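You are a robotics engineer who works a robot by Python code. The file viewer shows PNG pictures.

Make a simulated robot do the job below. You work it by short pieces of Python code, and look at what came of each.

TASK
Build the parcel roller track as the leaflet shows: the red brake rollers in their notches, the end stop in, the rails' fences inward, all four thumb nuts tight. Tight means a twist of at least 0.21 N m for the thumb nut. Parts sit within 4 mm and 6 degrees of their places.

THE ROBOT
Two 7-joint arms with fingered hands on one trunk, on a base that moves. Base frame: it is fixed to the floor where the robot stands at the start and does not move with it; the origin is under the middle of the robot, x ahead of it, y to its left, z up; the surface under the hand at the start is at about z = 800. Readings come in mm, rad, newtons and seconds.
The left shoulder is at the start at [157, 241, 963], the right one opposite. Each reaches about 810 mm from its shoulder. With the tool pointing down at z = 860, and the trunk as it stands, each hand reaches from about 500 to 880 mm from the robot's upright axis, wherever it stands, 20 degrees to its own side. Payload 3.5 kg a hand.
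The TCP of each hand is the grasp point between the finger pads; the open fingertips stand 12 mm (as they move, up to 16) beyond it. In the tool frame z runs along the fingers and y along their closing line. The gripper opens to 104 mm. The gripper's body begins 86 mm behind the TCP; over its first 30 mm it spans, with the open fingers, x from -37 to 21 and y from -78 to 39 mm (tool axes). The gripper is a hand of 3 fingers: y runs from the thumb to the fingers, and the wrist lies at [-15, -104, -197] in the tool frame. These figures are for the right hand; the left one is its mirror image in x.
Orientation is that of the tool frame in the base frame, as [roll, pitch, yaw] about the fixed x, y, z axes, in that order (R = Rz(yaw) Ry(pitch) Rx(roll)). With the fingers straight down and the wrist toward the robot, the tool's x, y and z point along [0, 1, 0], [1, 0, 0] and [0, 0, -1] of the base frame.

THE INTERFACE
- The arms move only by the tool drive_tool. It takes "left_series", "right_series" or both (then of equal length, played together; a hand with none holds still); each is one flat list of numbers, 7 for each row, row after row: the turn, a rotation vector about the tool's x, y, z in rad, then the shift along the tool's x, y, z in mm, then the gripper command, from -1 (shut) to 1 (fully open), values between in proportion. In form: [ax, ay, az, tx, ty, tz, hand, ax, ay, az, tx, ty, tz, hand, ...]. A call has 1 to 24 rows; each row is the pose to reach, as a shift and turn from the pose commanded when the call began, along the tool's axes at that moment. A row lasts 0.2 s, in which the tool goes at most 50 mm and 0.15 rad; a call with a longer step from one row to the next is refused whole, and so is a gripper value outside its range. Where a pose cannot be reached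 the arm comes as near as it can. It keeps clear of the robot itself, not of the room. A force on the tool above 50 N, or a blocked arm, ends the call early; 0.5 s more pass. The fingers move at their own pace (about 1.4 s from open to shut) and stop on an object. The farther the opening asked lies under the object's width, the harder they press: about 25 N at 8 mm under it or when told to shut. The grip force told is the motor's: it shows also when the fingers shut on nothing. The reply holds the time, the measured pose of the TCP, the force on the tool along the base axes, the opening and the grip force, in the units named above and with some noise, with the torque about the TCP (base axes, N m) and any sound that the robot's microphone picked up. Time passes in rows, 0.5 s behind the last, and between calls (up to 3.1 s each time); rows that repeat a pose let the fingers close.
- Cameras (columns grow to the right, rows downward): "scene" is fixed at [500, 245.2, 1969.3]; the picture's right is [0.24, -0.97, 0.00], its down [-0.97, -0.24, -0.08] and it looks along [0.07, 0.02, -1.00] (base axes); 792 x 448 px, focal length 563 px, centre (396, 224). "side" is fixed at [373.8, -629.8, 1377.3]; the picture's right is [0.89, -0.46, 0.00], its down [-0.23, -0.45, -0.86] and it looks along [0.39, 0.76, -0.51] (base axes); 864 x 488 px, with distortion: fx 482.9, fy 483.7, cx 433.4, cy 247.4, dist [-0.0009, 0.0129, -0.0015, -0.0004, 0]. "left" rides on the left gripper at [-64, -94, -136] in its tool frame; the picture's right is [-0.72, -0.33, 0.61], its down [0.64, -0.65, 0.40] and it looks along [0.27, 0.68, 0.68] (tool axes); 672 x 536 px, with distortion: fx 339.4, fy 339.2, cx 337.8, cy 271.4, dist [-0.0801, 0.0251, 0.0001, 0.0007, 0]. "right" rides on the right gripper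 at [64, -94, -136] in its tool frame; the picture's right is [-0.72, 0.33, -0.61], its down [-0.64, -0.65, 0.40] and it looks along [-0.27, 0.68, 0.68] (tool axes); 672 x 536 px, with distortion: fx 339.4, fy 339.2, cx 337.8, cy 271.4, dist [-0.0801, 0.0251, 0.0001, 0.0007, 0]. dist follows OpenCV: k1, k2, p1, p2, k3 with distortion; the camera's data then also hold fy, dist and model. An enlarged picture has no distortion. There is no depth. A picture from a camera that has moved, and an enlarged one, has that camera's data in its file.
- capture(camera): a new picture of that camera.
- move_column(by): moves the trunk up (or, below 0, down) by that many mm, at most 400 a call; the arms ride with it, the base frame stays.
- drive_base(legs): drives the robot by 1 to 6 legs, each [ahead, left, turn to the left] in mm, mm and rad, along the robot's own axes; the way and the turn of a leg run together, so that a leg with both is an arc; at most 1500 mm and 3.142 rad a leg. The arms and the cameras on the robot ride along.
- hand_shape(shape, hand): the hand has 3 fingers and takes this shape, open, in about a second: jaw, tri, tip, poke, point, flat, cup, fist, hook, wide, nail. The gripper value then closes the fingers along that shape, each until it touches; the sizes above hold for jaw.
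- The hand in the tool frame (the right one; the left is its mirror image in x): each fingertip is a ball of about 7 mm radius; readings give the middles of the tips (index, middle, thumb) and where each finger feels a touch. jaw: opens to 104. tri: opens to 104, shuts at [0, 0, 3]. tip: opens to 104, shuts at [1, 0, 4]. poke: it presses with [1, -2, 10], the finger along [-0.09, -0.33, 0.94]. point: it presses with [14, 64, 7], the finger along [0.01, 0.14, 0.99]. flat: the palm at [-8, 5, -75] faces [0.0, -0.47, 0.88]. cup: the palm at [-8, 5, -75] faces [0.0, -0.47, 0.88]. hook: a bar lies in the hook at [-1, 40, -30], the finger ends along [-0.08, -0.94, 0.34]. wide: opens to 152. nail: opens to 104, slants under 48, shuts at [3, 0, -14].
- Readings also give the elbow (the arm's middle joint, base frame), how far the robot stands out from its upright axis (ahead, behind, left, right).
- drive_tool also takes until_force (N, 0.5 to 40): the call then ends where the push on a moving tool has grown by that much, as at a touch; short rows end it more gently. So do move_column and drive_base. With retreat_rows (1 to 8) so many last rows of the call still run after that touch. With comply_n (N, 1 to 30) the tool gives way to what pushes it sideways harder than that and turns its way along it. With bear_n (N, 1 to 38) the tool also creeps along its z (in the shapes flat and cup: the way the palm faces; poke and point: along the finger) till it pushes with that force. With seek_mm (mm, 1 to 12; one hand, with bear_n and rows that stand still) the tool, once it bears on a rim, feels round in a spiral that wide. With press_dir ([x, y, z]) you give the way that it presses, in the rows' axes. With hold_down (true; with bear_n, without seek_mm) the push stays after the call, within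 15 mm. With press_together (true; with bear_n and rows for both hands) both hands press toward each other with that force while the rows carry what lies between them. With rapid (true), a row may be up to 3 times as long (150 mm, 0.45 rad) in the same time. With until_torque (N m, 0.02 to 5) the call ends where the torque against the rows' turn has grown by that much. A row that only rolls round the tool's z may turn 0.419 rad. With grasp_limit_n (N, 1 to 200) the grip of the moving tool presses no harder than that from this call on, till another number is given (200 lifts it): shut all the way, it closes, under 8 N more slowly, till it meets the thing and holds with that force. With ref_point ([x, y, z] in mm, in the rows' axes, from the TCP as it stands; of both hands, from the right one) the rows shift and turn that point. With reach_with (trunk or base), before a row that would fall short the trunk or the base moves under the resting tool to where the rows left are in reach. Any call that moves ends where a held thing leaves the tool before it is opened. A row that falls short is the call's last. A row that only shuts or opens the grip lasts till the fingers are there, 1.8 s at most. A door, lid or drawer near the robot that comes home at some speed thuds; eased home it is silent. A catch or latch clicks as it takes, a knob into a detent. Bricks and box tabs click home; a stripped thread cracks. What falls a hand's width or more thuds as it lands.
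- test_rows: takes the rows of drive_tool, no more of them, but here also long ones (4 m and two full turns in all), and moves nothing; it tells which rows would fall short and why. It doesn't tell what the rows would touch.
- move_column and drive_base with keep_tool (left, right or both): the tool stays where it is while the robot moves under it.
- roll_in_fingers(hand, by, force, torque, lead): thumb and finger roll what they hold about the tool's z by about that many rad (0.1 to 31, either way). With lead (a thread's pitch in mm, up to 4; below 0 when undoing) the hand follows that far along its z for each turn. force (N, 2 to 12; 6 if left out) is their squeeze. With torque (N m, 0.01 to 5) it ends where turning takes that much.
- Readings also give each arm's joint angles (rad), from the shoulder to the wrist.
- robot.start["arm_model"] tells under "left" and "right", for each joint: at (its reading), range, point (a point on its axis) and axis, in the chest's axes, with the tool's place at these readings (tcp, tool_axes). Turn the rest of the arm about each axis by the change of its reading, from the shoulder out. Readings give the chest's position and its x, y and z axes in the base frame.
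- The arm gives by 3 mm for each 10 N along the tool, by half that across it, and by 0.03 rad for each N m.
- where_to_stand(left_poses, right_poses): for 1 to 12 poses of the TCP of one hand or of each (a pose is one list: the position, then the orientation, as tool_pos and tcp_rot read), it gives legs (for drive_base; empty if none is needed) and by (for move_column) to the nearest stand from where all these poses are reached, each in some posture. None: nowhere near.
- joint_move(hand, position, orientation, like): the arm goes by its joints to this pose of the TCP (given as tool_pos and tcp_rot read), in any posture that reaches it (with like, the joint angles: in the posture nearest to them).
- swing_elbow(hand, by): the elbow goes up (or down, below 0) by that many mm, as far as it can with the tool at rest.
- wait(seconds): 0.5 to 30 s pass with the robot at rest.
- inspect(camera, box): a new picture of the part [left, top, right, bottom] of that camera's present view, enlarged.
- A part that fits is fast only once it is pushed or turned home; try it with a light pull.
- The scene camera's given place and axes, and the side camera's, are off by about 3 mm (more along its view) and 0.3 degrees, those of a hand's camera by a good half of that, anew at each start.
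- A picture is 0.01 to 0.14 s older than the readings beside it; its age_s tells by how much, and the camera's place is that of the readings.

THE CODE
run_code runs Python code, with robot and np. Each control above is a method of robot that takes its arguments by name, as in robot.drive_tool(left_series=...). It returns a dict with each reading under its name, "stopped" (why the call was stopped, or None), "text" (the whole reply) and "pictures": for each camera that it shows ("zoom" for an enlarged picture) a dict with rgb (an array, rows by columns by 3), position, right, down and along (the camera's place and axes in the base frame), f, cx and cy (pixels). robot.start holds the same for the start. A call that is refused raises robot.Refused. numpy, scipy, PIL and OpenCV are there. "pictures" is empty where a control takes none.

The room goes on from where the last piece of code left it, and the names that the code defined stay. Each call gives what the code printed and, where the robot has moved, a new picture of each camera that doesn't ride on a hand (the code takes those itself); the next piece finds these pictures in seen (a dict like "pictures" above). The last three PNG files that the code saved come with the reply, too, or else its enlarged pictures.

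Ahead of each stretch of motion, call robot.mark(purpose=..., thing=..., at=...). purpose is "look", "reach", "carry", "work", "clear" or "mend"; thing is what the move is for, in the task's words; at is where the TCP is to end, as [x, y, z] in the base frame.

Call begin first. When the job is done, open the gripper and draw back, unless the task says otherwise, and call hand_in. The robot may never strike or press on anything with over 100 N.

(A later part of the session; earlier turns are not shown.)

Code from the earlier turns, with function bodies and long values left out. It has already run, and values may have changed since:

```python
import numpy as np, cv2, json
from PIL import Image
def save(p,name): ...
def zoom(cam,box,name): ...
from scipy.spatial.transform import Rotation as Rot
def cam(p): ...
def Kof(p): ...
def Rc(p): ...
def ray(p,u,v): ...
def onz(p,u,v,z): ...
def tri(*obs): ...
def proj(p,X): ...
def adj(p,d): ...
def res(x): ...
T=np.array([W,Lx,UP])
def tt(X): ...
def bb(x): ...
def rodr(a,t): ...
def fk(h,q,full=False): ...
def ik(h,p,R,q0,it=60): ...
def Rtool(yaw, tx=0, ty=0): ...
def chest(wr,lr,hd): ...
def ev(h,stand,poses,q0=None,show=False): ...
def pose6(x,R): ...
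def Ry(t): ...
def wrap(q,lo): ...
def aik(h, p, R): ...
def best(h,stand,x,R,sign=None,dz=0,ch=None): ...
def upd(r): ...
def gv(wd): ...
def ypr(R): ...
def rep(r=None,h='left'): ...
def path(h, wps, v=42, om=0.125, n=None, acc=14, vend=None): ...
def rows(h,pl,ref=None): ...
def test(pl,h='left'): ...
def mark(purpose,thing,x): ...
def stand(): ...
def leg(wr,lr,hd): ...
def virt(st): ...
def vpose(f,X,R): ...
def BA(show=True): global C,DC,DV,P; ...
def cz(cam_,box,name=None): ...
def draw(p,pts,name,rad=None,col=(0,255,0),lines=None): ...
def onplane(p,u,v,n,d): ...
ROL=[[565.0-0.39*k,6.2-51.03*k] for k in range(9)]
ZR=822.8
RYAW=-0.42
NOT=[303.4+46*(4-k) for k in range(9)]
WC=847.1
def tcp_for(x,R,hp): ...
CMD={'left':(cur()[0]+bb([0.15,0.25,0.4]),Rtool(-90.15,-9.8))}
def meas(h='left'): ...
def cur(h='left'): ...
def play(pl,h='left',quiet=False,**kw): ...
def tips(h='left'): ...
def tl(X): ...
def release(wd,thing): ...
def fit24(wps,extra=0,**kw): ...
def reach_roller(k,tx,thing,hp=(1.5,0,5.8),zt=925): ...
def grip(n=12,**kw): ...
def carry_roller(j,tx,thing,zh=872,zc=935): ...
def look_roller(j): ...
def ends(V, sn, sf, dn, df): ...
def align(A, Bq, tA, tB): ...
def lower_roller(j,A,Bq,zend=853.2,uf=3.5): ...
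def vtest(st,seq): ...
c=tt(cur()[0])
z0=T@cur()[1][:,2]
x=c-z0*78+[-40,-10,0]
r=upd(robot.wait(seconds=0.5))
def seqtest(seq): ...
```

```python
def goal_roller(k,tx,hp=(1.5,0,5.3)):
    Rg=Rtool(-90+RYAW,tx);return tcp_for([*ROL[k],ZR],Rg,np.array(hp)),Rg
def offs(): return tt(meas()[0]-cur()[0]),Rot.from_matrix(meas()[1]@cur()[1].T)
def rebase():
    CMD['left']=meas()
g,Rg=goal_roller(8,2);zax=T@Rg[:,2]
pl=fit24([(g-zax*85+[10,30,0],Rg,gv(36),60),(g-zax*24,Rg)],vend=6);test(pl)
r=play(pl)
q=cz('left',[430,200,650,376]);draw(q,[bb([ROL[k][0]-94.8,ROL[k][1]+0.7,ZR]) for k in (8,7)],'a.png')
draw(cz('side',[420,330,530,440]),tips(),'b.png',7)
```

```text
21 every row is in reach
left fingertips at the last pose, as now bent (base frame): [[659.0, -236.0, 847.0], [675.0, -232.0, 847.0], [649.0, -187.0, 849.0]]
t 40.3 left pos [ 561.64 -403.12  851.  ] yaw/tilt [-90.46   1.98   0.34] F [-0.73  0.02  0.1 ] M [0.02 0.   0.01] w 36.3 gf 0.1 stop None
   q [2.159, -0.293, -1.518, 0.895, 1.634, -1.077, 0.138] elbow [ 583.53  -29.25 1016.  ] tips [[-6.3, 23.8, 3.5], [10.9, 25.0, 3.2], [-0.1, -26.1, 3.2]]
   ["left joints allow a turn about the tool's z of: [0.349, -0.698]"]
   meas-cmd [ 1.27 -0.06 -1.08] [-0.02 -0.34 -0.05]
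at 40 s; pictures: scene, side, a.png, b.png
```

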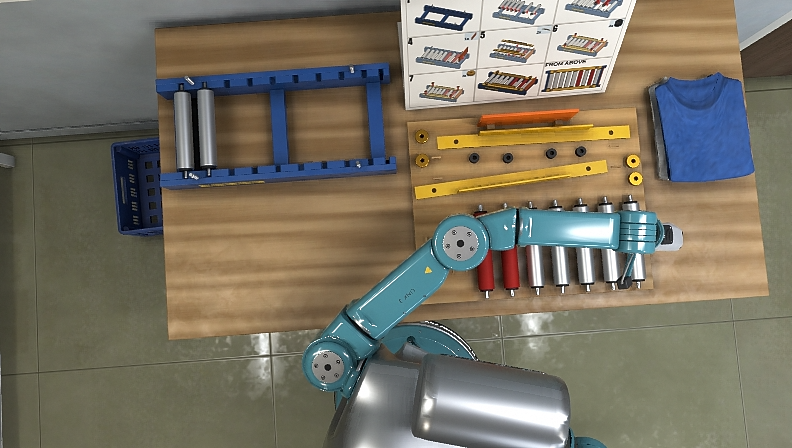

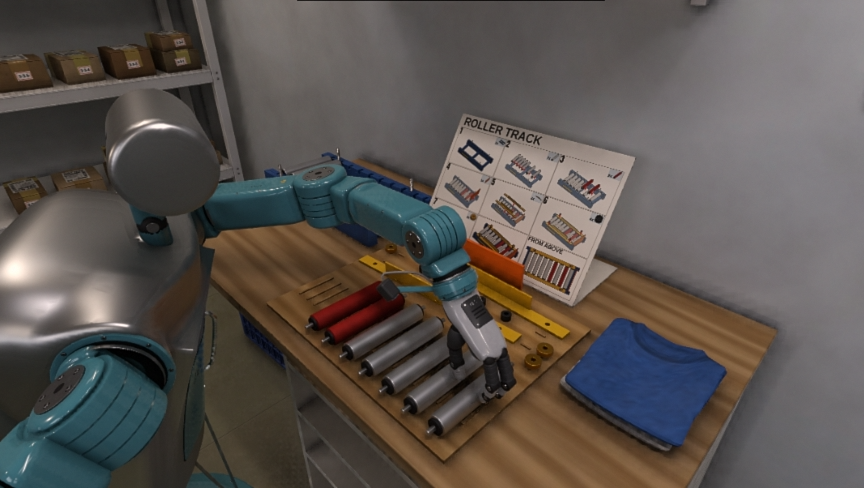

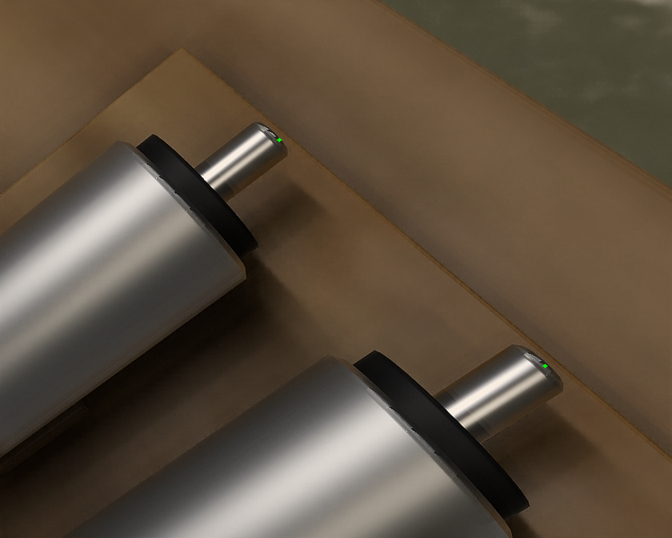

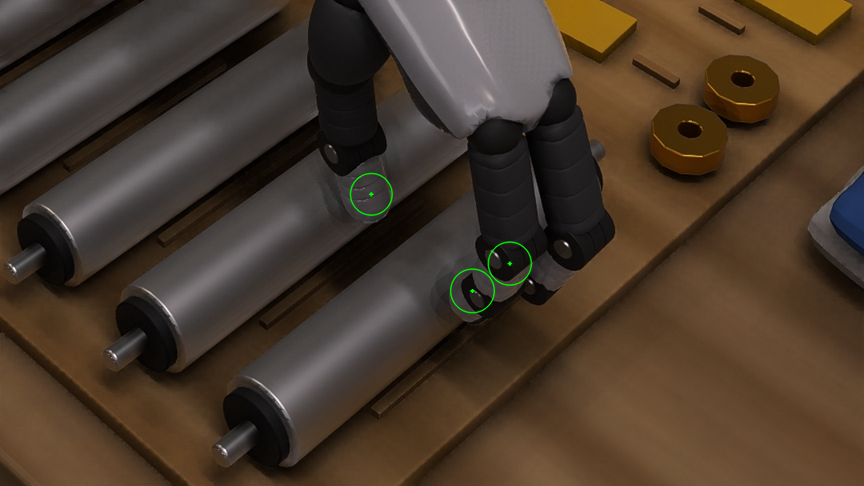

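```python
def take_roller(k,tx,thing):
    g,Rg=goal_roller(k,tx,(1.5,-0.7,5.0));d,dR=offs();g=g-d;Rg=dR.inv().as_matrix()@Rg
    pl=path('left',[(g,Rg)],v=9,acc=5,vend=2);pl+=[pl[-1],(pl[-1][0],pl[-1][1],-1.0)]
    r=play(pl,grasp_limit_n=12);print('roller in hand',tl(bb([*ROL[k],ZR])));return r
r=take_roller(8,2,'')
HPH=np.array([1.8,-0.5,7.6]);OFF=np.array([0.8,-0.3,0.3])
if 20<r['left_grip_width']<33 and not r['stopped']:
    r=carry_roller(2,7,'steel roller to notch 3',zc=927)
    if r: V=look_roller(2);cz('left',[430,200,650,376],'b.png')
```

```text
t 42.8 left pos [ 559.98 -401.11  828.2 ] yaw/tilt [-90.43   2.1   -0.29] F [-0.63 -0.32 -0.2 ] M [ 0.04 -0.01  0.01] w 29.5 gf 11.8 stop None
   q [2.152, -0.278, -1.585, 0.937, 1.66, -1.019, 0.162] elbow [ 588.97  -26.37 1011.4 ] tips [[-6.1, 21.1, 4.0], [11.3, 21.0, 3.5], [0.2, -20.8, 2.2]]
   ['left_mean force: [0.18, -0.49, 0.05]', 'left_touch: [[-6.2, 16.1, 2.9], [10.9, 16.0, 3.2], [0.3, -14.5, 3.1]]', 'right_mean force: [-0.01, -0.05, -0.27]', "left joints allow a turn about the tool's z of: [0.349, -0.698]"]
   meas-cmd [ 0.88  1.73 -0.65] [ 0.08 -0.06 -0.05]
roller in hand [1.94 1.11 5.35]
t 48.2 left pos [845.7  394.13 880.3 ] yaw/tilt [-89.5    6.91  -0.  ] F [ 0.21  0.67 -1.8 ] M [ 0.01 -0.03  0.01] w 28.8 gf 11.9 stop None
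   q [2.34, 1.407, -1.503, 0.874, 1.888, -1.923, -1.435] elbow [598.25 429.04 995.6 ] tips [[-5.8, 20.2, 4.2], [11.3, 21.0, 3.5], [0.2, -20.8, 2.2]]
   ['left_touch: [[-5.9, 15.6, 3.0], [10.8, 15.9, 3.5], [0.2, -16.4, 3.0]]', "left joints allow a turn about the tool's z of: [0.175, -2.443]"]
   meas-cmd [ 1.2  -0.14  1.12] [-0.09 -0.    0.25]
pred ends [752.69 394.72 872.82] [942.29 396.38 872.82] target l 395.4
at 48 s; pictures: scene, side, a.png, b.png
```

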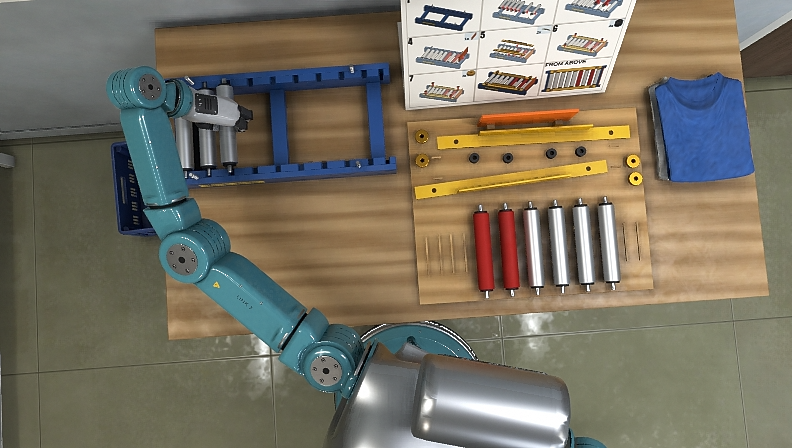

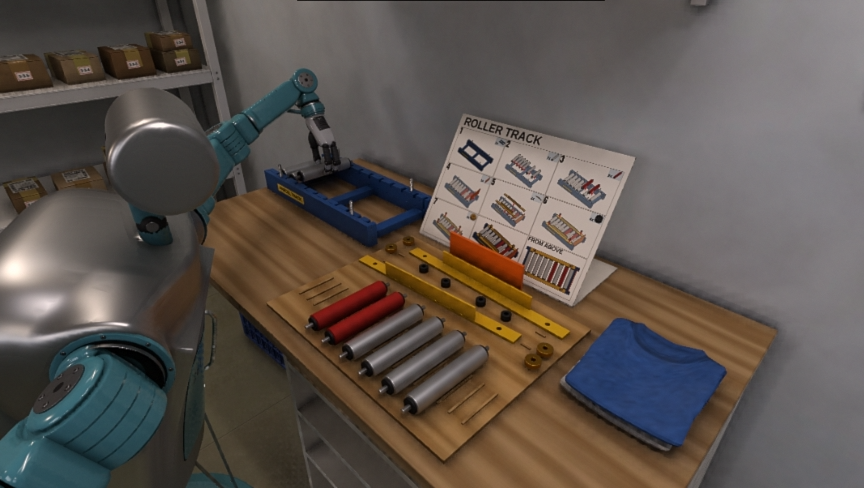

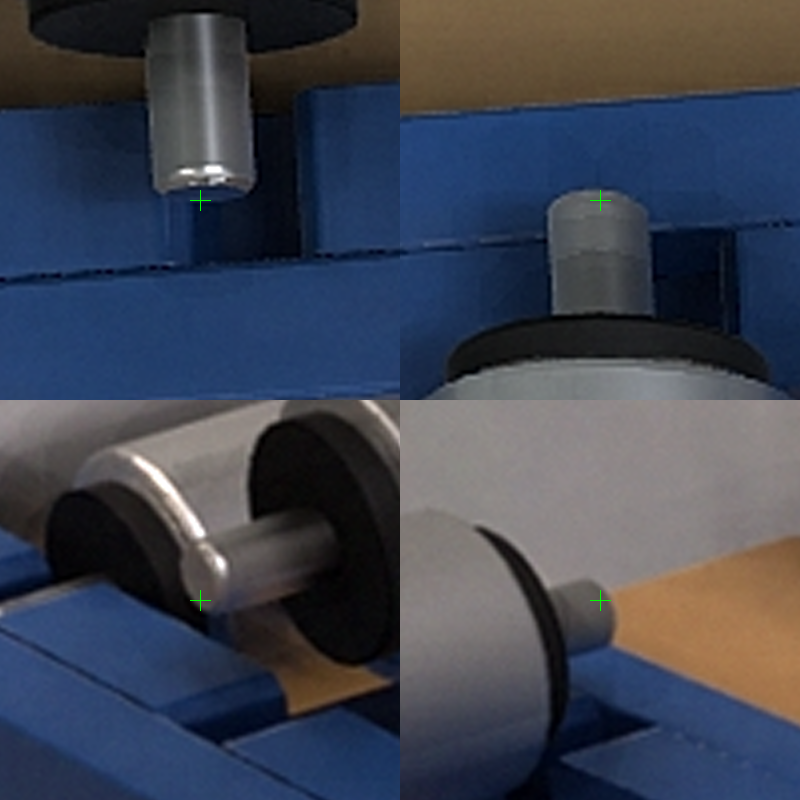

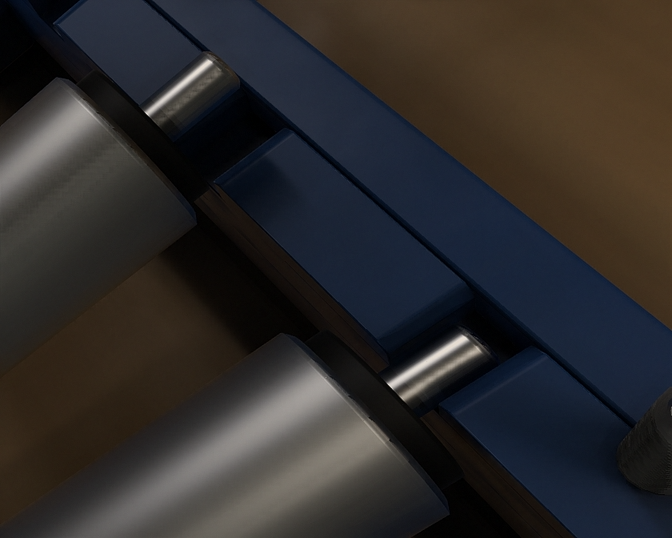

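```python
A_,B_=ends(V,(203,185),(198,202),(204,176),(193,211))
r=lower_roller(2,A_,B_,zend=853.5)
def side_frame(name='a.png',box=[262,135,412,220]):
    pD=cz('side',box);Image.fromarray(np.clip(np.asarray(pD['rgb'])*1.7,0,255).astype(np.uint8)).save(name)
cz('left',[430,200,650,376],'b.png');side_frame()
```

```text
[753.21 393.7  875.62] [942.26 397.15 871.42] centre in hand [ 2.05 -0.46  6.88]
t 50.4 left pos [843.35 394.98 859.1 ] yaw/tilt [-90.49   6.68   1.33] F [ 0.96 -0.62 -1.1 ] M [-0.02  0.03 -0.02] w 27.1 gf 12.4 stop None
   q [2.283, 1.459, -1.508, 0.951, 1.927, -1.857, -1.461] elbow [587.51 438.47 984.2 ] tips [[-5.7, 21.6, 4.4], [11.3, 21.0, 3.5], [0.1, -21.1, 3.0]]
   ['left_touch: [[-4.8, 15.7, 3.5], [11.0, 15.2, 4.2], [0.2, -14.8, 2.9]]', "left joints allow a turn about the tool's z of: [0.349, -2.618]"]
   meas-cmd [-0.37  0.68  0.01] [-0.33 -0.04  0.14]
at 50 s; pictures: scene, side, b.png, a.png
```

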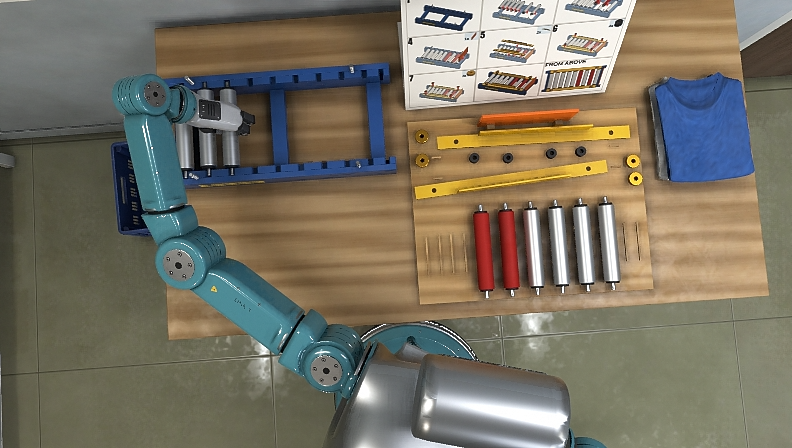

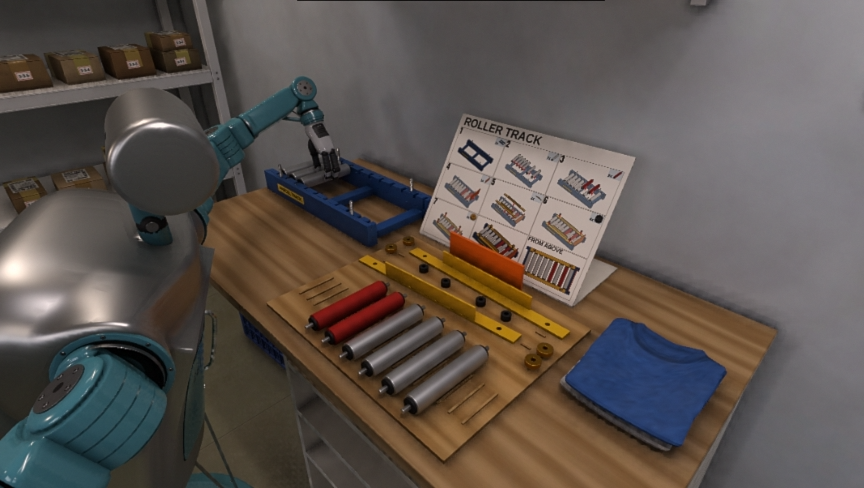

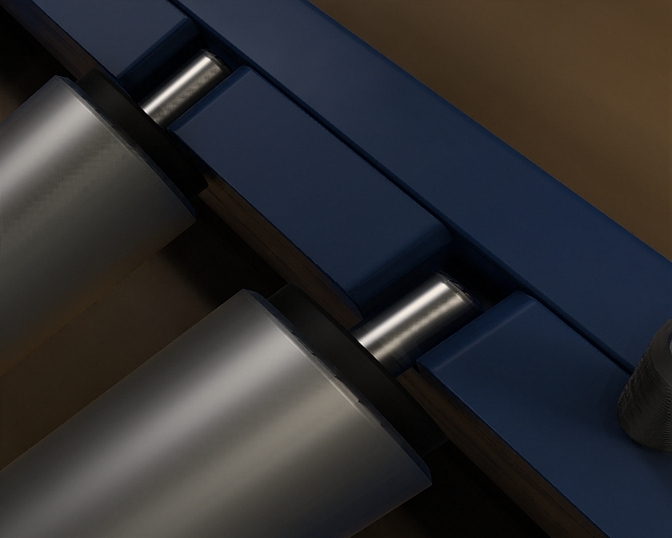

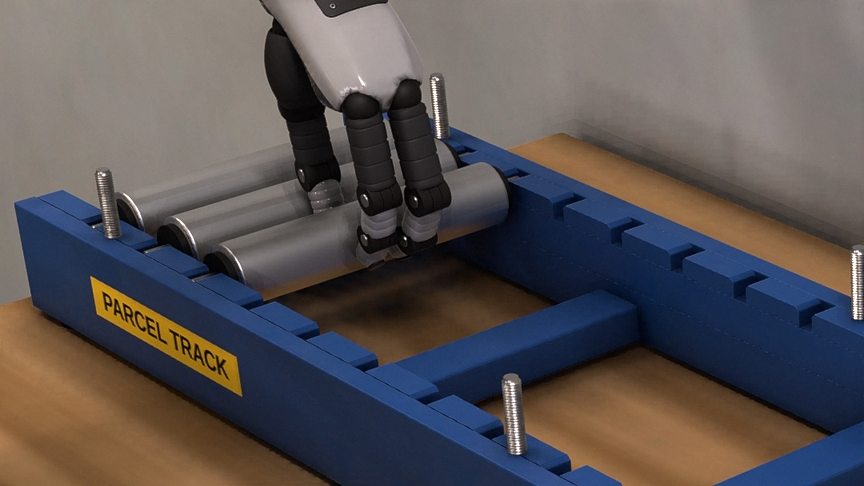

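```python
OFFB=np.array([1.0,0.8,-0.8])
def fetch_roller(k,tx,thing,zt=928,hp=(0.9,-0.7,5.0),wd=36,ret=None):
    g,Rg=goal_roller(k,tx,hp);g=g-OFFB;zax=T@Rg[:,2];c=tt(cur()[0]);z0=T@cur()[1][:,2] if ret is None else ret
    pl=fit24([(c-z0*(zt-c[2]),None,None,40),(g-zax*95,Rg,gv(wd),55),(g-zax*16,Rg)],vend=9)
    t=robot.test_rows(left_series=rows('left',pl[:24]))['text']
    if not t.startswith('every'): print(t);return
    mark('reach',thing,g);r=play(pl,quiet=True)
    if r['stopped']: rep(r);return
    d,dR=offs();print('off',d,len(pl));g=g+OFFB-(0.6*d+0.4*OFFB);Rg=Rot.from_rotvec(-0.6*dR.as_rotvec()).as_matrix()@Rg
    pl=path('left',[(g,Rg)],v=9,acc=6,vend=2);pl+=[pl[-1],(pl[-1][0],pl[-1][1],-1.0)]
    r=play(pl,grasp_limit_n=12);print('roller in hand',tl(bb([*ROL[k],ZR])))
    return r if (20<r['left_grip_width']<33 and not r['stopped']) else None
def carry_roller(j,tx,thing,zh=873,zc=930):
    Rp=Rtool(-90.3,tx,0.3);hv=tcp_for([WC,NOT[j],zh],Rp,HPH)-OFF;g=tt(cur()[0]);z0=T@cur()[1][:,2]
    pl=fit24([(g-z0*(zc-g[2]),None,None,70),([hv[0],hv[1],zc+3],Rp,None,45),(hv,Rp)],vend=6)
    t=robot.test_rows(left_series=rows('left',pl[:24]))['text']
    if not t.startswith('every'): print(t);return
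    mark('carry',thing,hv-[0,0,19]);return play(pl)
HPH=np.array([1.3,-0.5,6.9])
release(36,'steel roller in notch 3')
r=fetch_roller(7,4,'fourth steel roller')
if r: r=carry_roller(3,7,'steel roller to notch 4')
if r: V=look_roller(3)
```

```text
off [ 0.21  0.55 -0.4 ] 24
t 59.9 left pos [ 561.01 -353.03  826.7 ] yaw/tilt [-90.53   3.99  -0.  ] F [ 0.35 -0.22 -1.  ] M [-0.   -0.01 -0.02] w 27.1 gf 11.5 stop None
   q [2.217, -0.098, -1.646, 1.255, 1.665, -1.0, 0.311] elbow [ 625.09   14.24 1029.  ] tips [[-6.5, 20.0, 3.3], [11.6, 19.9, 4.3], [-0.1, -21.5, 3.5]]
   ['left_mean force: [0.02, 0.05, 0.05]', 'left_touch: [[-6.5, 14.8, 3.9], [10.2, 15.1, 4.8], [-0.2, -16.1, 3.9]]', 'right_mean force: [-0.07, 0.21, 0.04]', "left joints allow a turn about the tool's z of: [0.873, -1.222]"]
   meas-cmd [ 0.17 -0.33 -1.6 ] [ 0.19 -0.    0.06]
roller in hand [ 1.25 -1.75  4.03]
t 65.0 left pos [845.39 349.59 879.8 ] yaw/tilt [-90.16   7.08   0.17] F [-0.05 -0.82 -1.8 ] M [-0.02  0.02 -0.01] w 26.7 gf 11.8 stop None
   q [2.155, 1.419, -1.319, 1.063, 1.916, -1.859, -1.279] elbow [600.42 427.29 988.3 ] tips [[-6.5, 20.0, 3.3], [11.3, 20.2, 3.7], [-0.1, -21.5, 3.5]]
   ['left_touch: [[-5.7, 14.3, 4.4], [11.1, 14.7, 4.0], [0.1, -16.2, 3.5]]', "left joints allow a turn about the tool's z of: [0.349, -2.443]"]
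   meas-cmd [0.44 1.22 0.32] [0.08 0.13 0.15]
pred ends [751.92 351.24 872.73] [941.52 350.63 873.3 ] target l 349.4
at 65 s; pictures: scene, side, a.png
```

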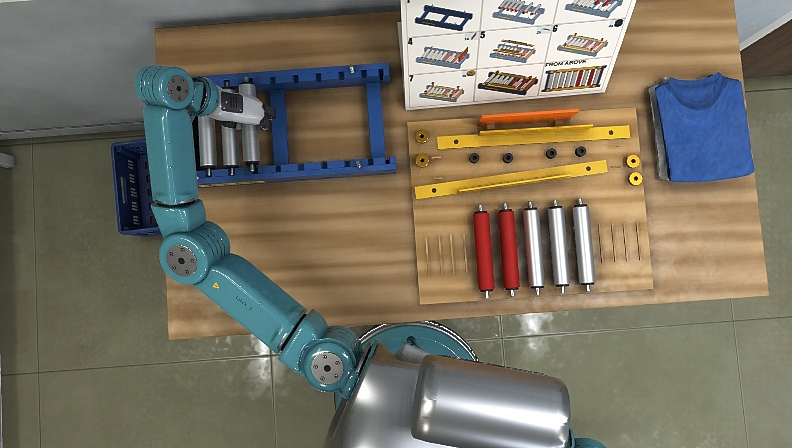

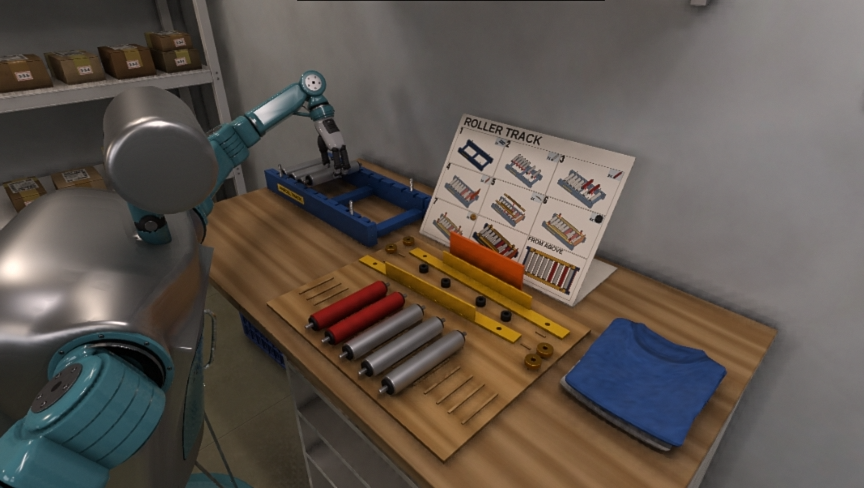

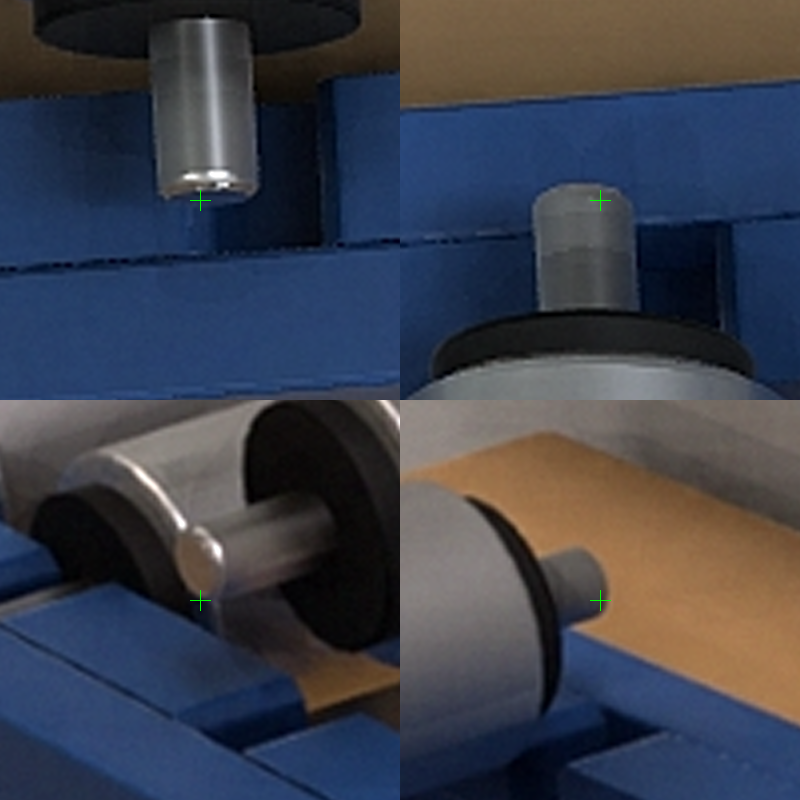

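```python
A_,B_=ends(V,(207,189),(183,195),(200,160),(186,180))
r=lower_roller(3,A_,B_,zend=853.7)
cz('left',[430,200,650,376],'b.png');side_frame('c.png')
def seated(r): return (not r['stopped']) and np.linalg.norm(r['left_ft_force'][:2])<3 and r['left_ft_force'][2]<2.5
if seated(r):
    release(36,'steel roller in notch 4')
    r=fetch_roller(6,4,'fifth steel roller',hp=(0.9,-0.5,5.4))
    if r: r=carry_roller(4,7,'steel roller to notch 5')
    if r: V=look_roller(4)
```

```text
[751.74 349.48 877.65] [940.95 351.6  875.56] centre in hand [ 0.94 -0.55  3.29]
t 66.7 left pos [846.03 349.29 857.1 ] yaw/tilt [-90.82   6.97   0.92] F [ 0.63  0.01 -1.4 ] M [-0.01 -0.01 -0.01] w 26.7 gf 12.3 stop None
   q [2.094, 1.45, -1.335, 1.108, 1.95, -1.785, -1.312] elbow [593.42 433.63 979.1 ] tips [[-6.5, 20.0, 3.3], [11.3, 20.2, 3.7], [-0.1, -21.5, 3.5]]
   ['left_touch: [[-6.5, 14.5, 4.7], [11.0, 14.8, 3.5], [0.4, -15.9, 2.8]]', "left joints allow a turn about the tool's z of: [0.349, -2.443]"]
   meas-cmd [0.37 2.04 0.54] [-0.04  0.01  0.05]
off [ 0.79  0.18 -0.51] 24
t 75.2 left pos [ 560.98 -301.04  828.3 ] yaw/tilt [-90.76   4.22   0.06] F [0.03 0.1  0.8 ] M [0.   0.   0.02] w 27.0 gf 12.0 stop None
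   q [2.149, 0.077, -1.557, 1.529, 1.524, -1.075, 0.426] elbow [ 657.36   56.93 1017.7 ] tips [[-5.4, 19.9, 3.7], [11.5, 20.4, 3.9], [0.2, -22.2, 2.5]]
   ['left_mean force: [-0.08, -0.52, -0.06]', 'left_touch: [[-5.2, 14.7, 3.9], [11.4, 15.0, 4.0], [-0.2, -15.9, 2.7]]', 'right_mean force: [-0.23, 0.03, 0.19]', "left joints allow a turn about the tool's z of: [1.222, -1.571]"]
   meas-cmd [ 0.09  0.24 -0.48] [ 0.28 -0.06 -0.13]
roller in hand [ 1.66 -0.67  5.57]
t 80.5 left pos [844.11 304.32 879.3 ] yaw/tilt [-90.31   7.02   0.4 ] F [-0.52  1.64 -1.6 ] M [ 0.03 -0.01 -0.02] w 26.2 gf 11.8 stop None
   q [2.026, 1.4, -1.199, 1.204, 1.932, -1.789, -1.145] elbow [603.55 424.61 980.7 ] tips [[-5.4, 19.9, 3.7], [11.5, 20.4, 3.9], [-0.5, -21.9, 3.4]]
   ['left_touch: [[-7.0, 15.1, 4.2], [11.1, 14.3, 3.8], [-1.5, -15.5, 3.2]]', "left joints allow a turn about the tool's z of: [0.349, -2.269]"]
   meas-cmd [-0.85  1.95 -0.18] [ 0.02 -0.1  -0.02]
pred ends [750.67 306.25 871.86] [940.26 305.06 873.19] target l 303.4
at 81 s; pictures: scene, side, b.png, c.png, a.png
```

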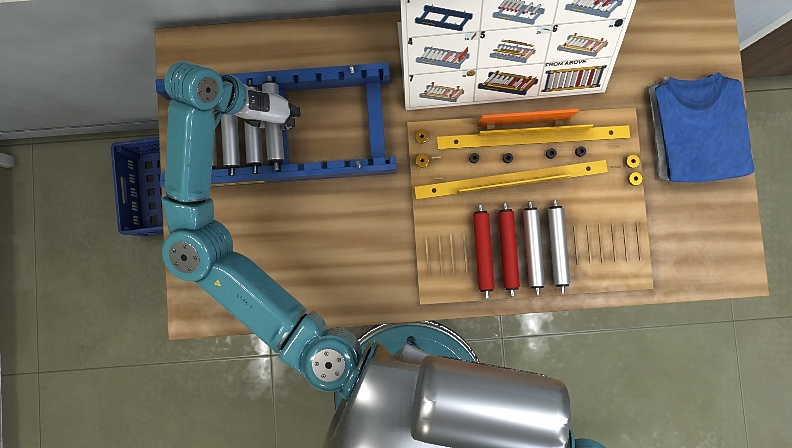

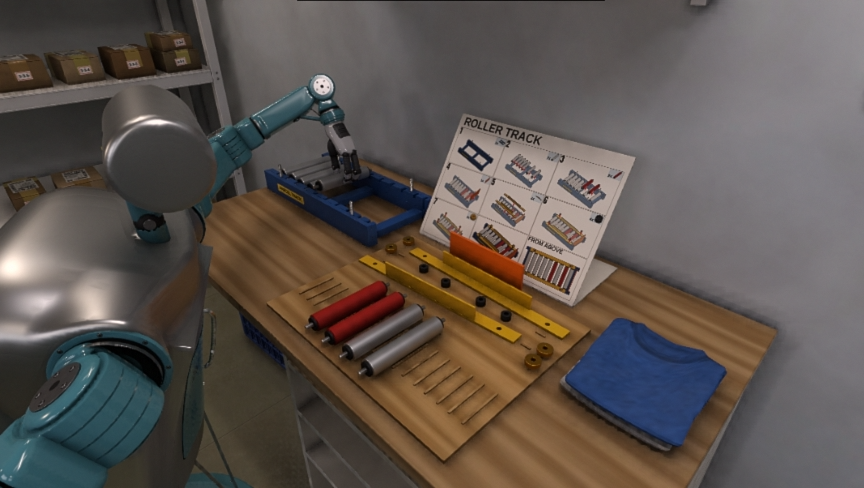

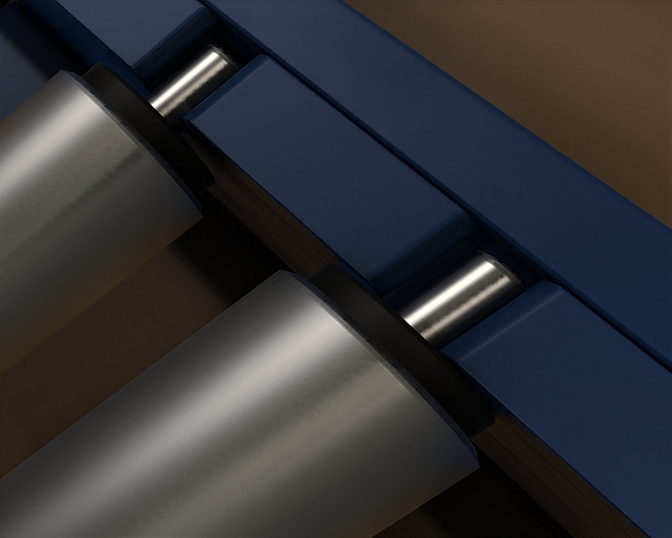

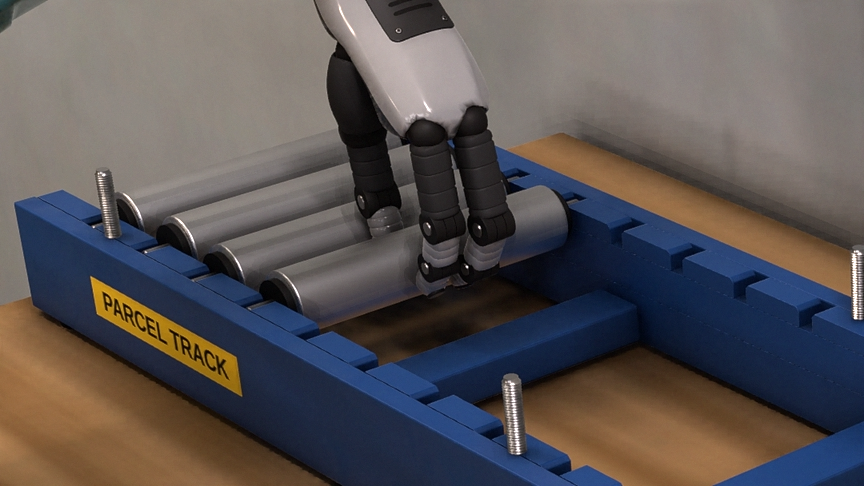

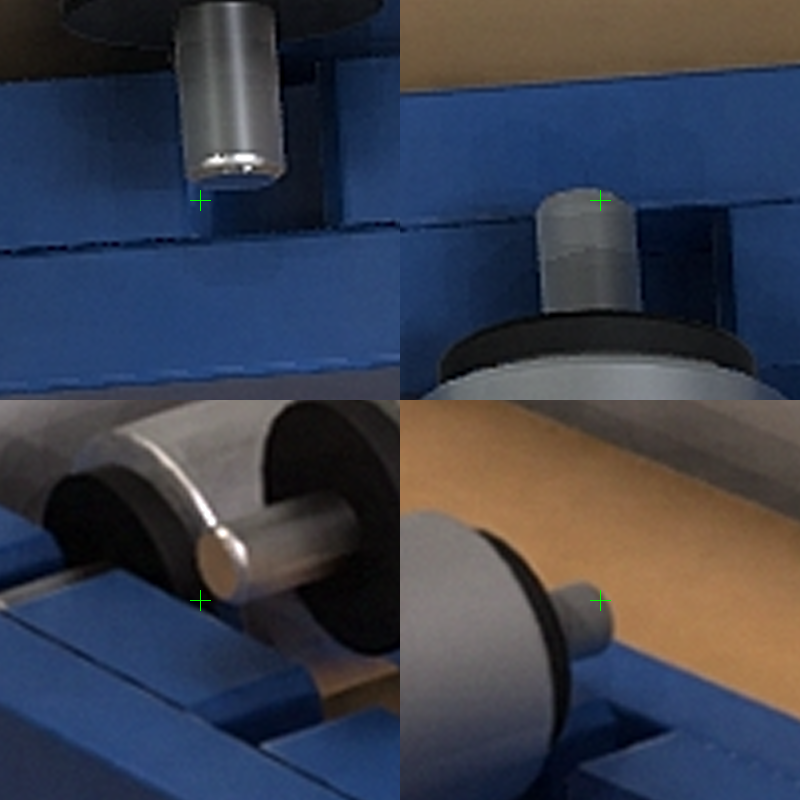

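```python
A_,B_=ends(V,(235,176),(186,200),(222,167),(191,213))
r=lower_roller(4,A_,B_,zend=853.7)
side_frame('c.png')
OFF=np.array([0.0,0.5,0.3])
if seated(r):
    release(36,'steel roller in notch 5')
    r=fetch_roller(5,4,'sixth steel roller',hp=(0.6,-0.5,5.2))
    if r: r=carry_roller(6,3,'steel roller to notch 7')
    if r: V=look_roller(6)
```

```text
[751.49 302.44 876.32] [940.74 306.81 871.18] centre in hand [1.96 0.37 5.56]
t 82.1 left pos [846.3  303.31 859.5 ] yaw/tilt [-91.34   6.96   1.84] F [ 0.38  0.19 -0.8 ] M [-0.   -0.01 -0.01] w 25.4 gf 12.7 stop None
   q [1.969, 1.433, -1.213, 1.253, 1.953, -1.712, -1.183] elbow [595.37 428.6  978.2 ] tips [[-5.4, 19.9, 3.7], [11.1, 19.4, 5.1], [-0.5, -21.9, 3.4]]
   ['left_touch: [[-5.7, 15.1, 3.9], [11.2, 14.7, 5.0], [-2.0, -16.2, 2.8]]', "left joints allow a turn about the tool's z of: [0.524, -2.443]"]
   meas-cmd [0.57 2.13 0.1 ] [-0.06  0.02  0.1 ]
off [-0.18  1.   -0.51] 22
t 91.8 left pos [ 562.22 -249.35  827.7 ] yaw/tilt [-90.47   4.1    0.06] F [-0.59 -0.54 -0.6 ] M [0.01 0.02 0.  ] w 27.0 gf 12.3 stop None
   q [2.07, 0.236, -1.466, 1.768, 1.428, -1.166, 0.506] elbow [ 677.79  100.99 1000.4 ] tips [[-6.5, 21.1, 4.7], [11.7, 21.2, 4.4], [-0.4, -20.2, 2.9]]
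   ['left_mean force: [-0.07, 0.24, -0.02]', 'left_touch: [[-6.2, 14.6, 4.4], [10.7, 14.4, 3.0], [-0.2, -16.5, 3.2]]', 'right_mean force: [-0.13, -0.04, 0.2]', "left joints allow a turn about the tool's z of: [1.745, -2.094]"]
   meas-cmd [ 0.06  1.38 -0.88] [ 0.13 -0.16 -0.02]
roller in hand [ 0.83 -0.05  4.92]
t 96.4 left pos [845.56 211.55 879.1 ] yaw/tilt [-90.35   3.01   0.23] F [ 0.03  0.1  -1.2 ] M [ 0.03  0.   -0.02] w 27.0 gf 11.8 stop None
   q [1.93, 1.312, -1.134, 1.347, 1.977, -1.637, -0.944] elbow [622.69 407.03 979.1 ] tips [[-6.5, 21.1, 4.7], [11.7, 21.2, 4.4], [-0.4, -20.2, 2.9]]
   ['left_touch: [[-6.1, 15.9, 4.6], [10.9, 16.0, 2.9], [0.4, -15.9, 3.4]]', "left joints allow a turn about the tool's z of: [0.698, -3.665]"]
   meas-cmd [-0.2   1.51 -0.46] [ 0.01  0.07 -0.04]
pred ends [752.09 213.   871.86] [941.69 211.81 872.62] target l 211.39999999999998
at 96 s; pictures: scene, side, c.png, a.png
```

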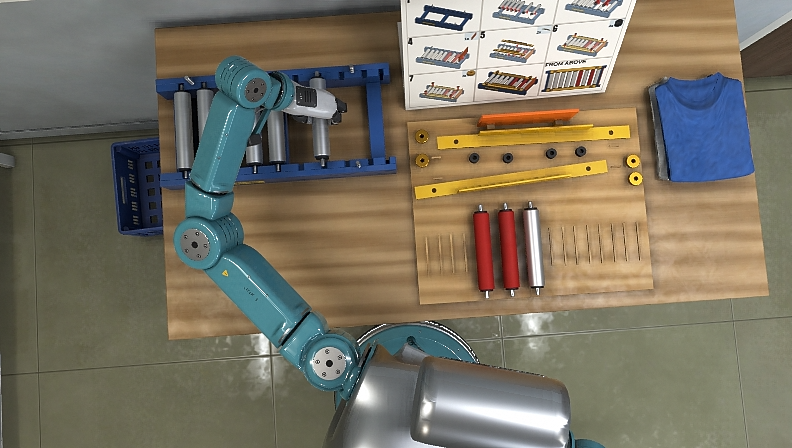

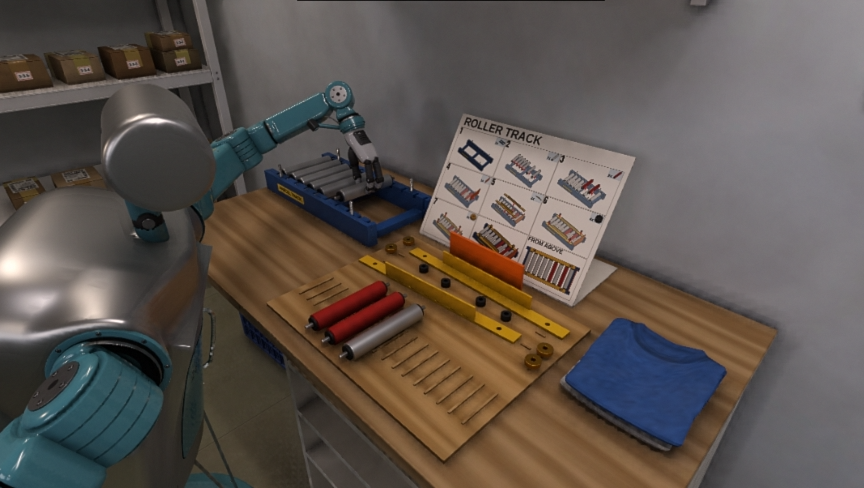

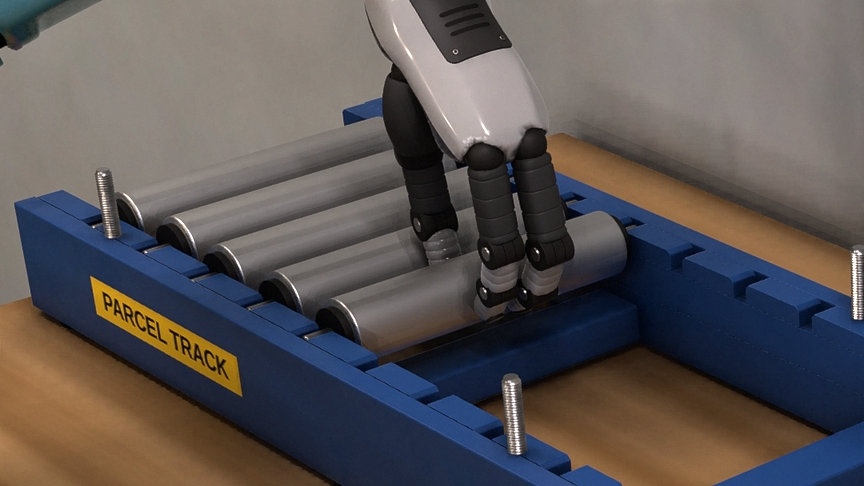

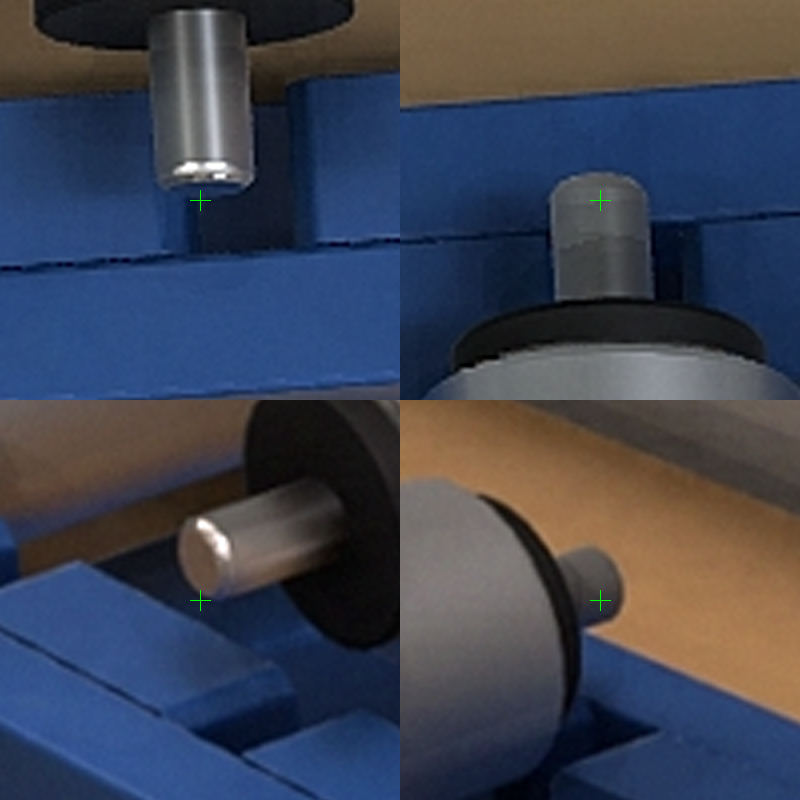

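```python
A_,B_=ends(V,(204,179),(200,185),(204,158),(200,183))
r=lower_roller(6,A_,B_,zend=853.7)
side_frame('c.png',[285,135,435,220])
def carry_roller(j,tx,thing,zh=873,zc=930,via=None):
    Rp=Rtool(-90.5,tx,0.5);hv=tcp_for([WC,NOT[j],zh],Rp,HPH)-OFF;g=tt(cur()[0]);z0=T@cur()[1][:,2]
    pl=fit24([(g-z0*(zc-g[2]),None,None,70)]+([([*via,zc+3],Rp,None,120)] if via else [])+[([hv[0],hv[1],zc+3],Rp,None,40),(hv,Rp)],vend=6)
    t=robot.test_rows(left_series=rows('left',pl[:24]))['text']
    if not t.startswith('every'): print(t);return
    mark('carry',thing,hv-[0,0,19]);return play(pl)
HPH=np.array([1.5,-0.3,5.5]);OFF=np.array([0.0,1.0,0.0])
if seated(r):
    release(36,'steel roller in notch 7')
    r=fetch_roller(4,5,'seventh steel roller',hp=(0.6,-0.5,5.2))
    if r: r=carry_roller(8,0,'steel roller to notch 9',via=(720,50))
    if r: V=look_roller(8)
```

```text
[752.76 212.15 876.28] [942.01 211.66 874.52] centre in hand [ 1.81 -0.17  3.72]
t 98.2 left pos [845.26 209.65 858.5 ] yaw/tilt [-90.27   2.9    0.69] F [-0.36  0.85 -1.7 ] M [-0.01 -0.01  0.03] w 27.0 gf 12.5 stop None
   q [1.873, 1.339, -1.143, 1.386, 1.984, -1.569, -0.967] elbow [619.07 414.07 972.5 ] tips [[-6.5, 21.1, 4.7], [11.1, 19.5, 4.8], [-0.4, -20.2, 2.9]]
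   ['left_touch: [[-5.9, 14.6, 4.5], [10.8, 15.3, 3.0], [0.3, -15.8, 2.5]]', "left joints allow a turn about the tool's z of: [0.698, -3.84]"]
   meas-cmd [-0.18  0.11  0.66] [-0.1   0.15 -0.13]
off [-0.43  0.91  1.22] 19
t 105.5 left pos [ 563.79 -199.55  826.7 ] yaw/tilt [-90.41   5.13   0.11] F [0.03 0.41 0.3 ] M [ 0.03 -0.03  0.  ] w 28.3 gf 12.1 stop None
   q [2.066, 0.379, -1.454, 1.951, 1.438, -1.196, 0.546] elbow [690.21 137.44 998.4 ] tips [[-6.2, 19.9, 4.1], [10.8, 21.2, 3.5], [0.7, -21.0, 3.4]]
   ['left_mean force: [-0.12, -0.06, -0.09]', 'left_touch: [[-6.6, 15.9, 4.5], [11.0, 16.3, 2.9], [0.2, -15.8, 3.2]]', 'right_mean force: [0.05, -0.23, 0.18]', "left joints allow a turn about the tool's z of: [2.443, -2.793]"]
   meas-cmd [ 1.11  0.18 -0.82] [ 0.14 -0.18  0.01]
roller in hand [-0.37 -1.27  4.03]
t 109.7 left pos [845.04 118.89 877.4 ] yaw/tilt [-90.53  -0.03   0.63] F [-0.15 -0.48 -1.8 ] M [ 0.01 -0.   -0.01] w 26.5 gf 12.0 stop None
   q [1.899, 1.175, -1.117, 1.419, 1.951, -1.504, -0.784] elbow [648.  373.6 970.2] tips [[-6.2, 19.9, 4.1], [10.8, 21.2, 3.5], [1.2, -21.4, 3.3]]
   ['left_touch: [[-6.6, 15.3, 4.4], [10.6, 16.4, 3.9], [0.7, -15.4, 3.1]]', "left joints allow a turn about the tool's z of: [0.873, -3.665]"]
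   meas-cmd [-0.51  0.77 -1.09] [-0.04 -0.13 -0.03]
pred ends [751.81 120.05 870.87] [941.39 118.29 872.96] target l 119.39999999999998
at 110 s; pictures: scene, side, c.png, a.png
```

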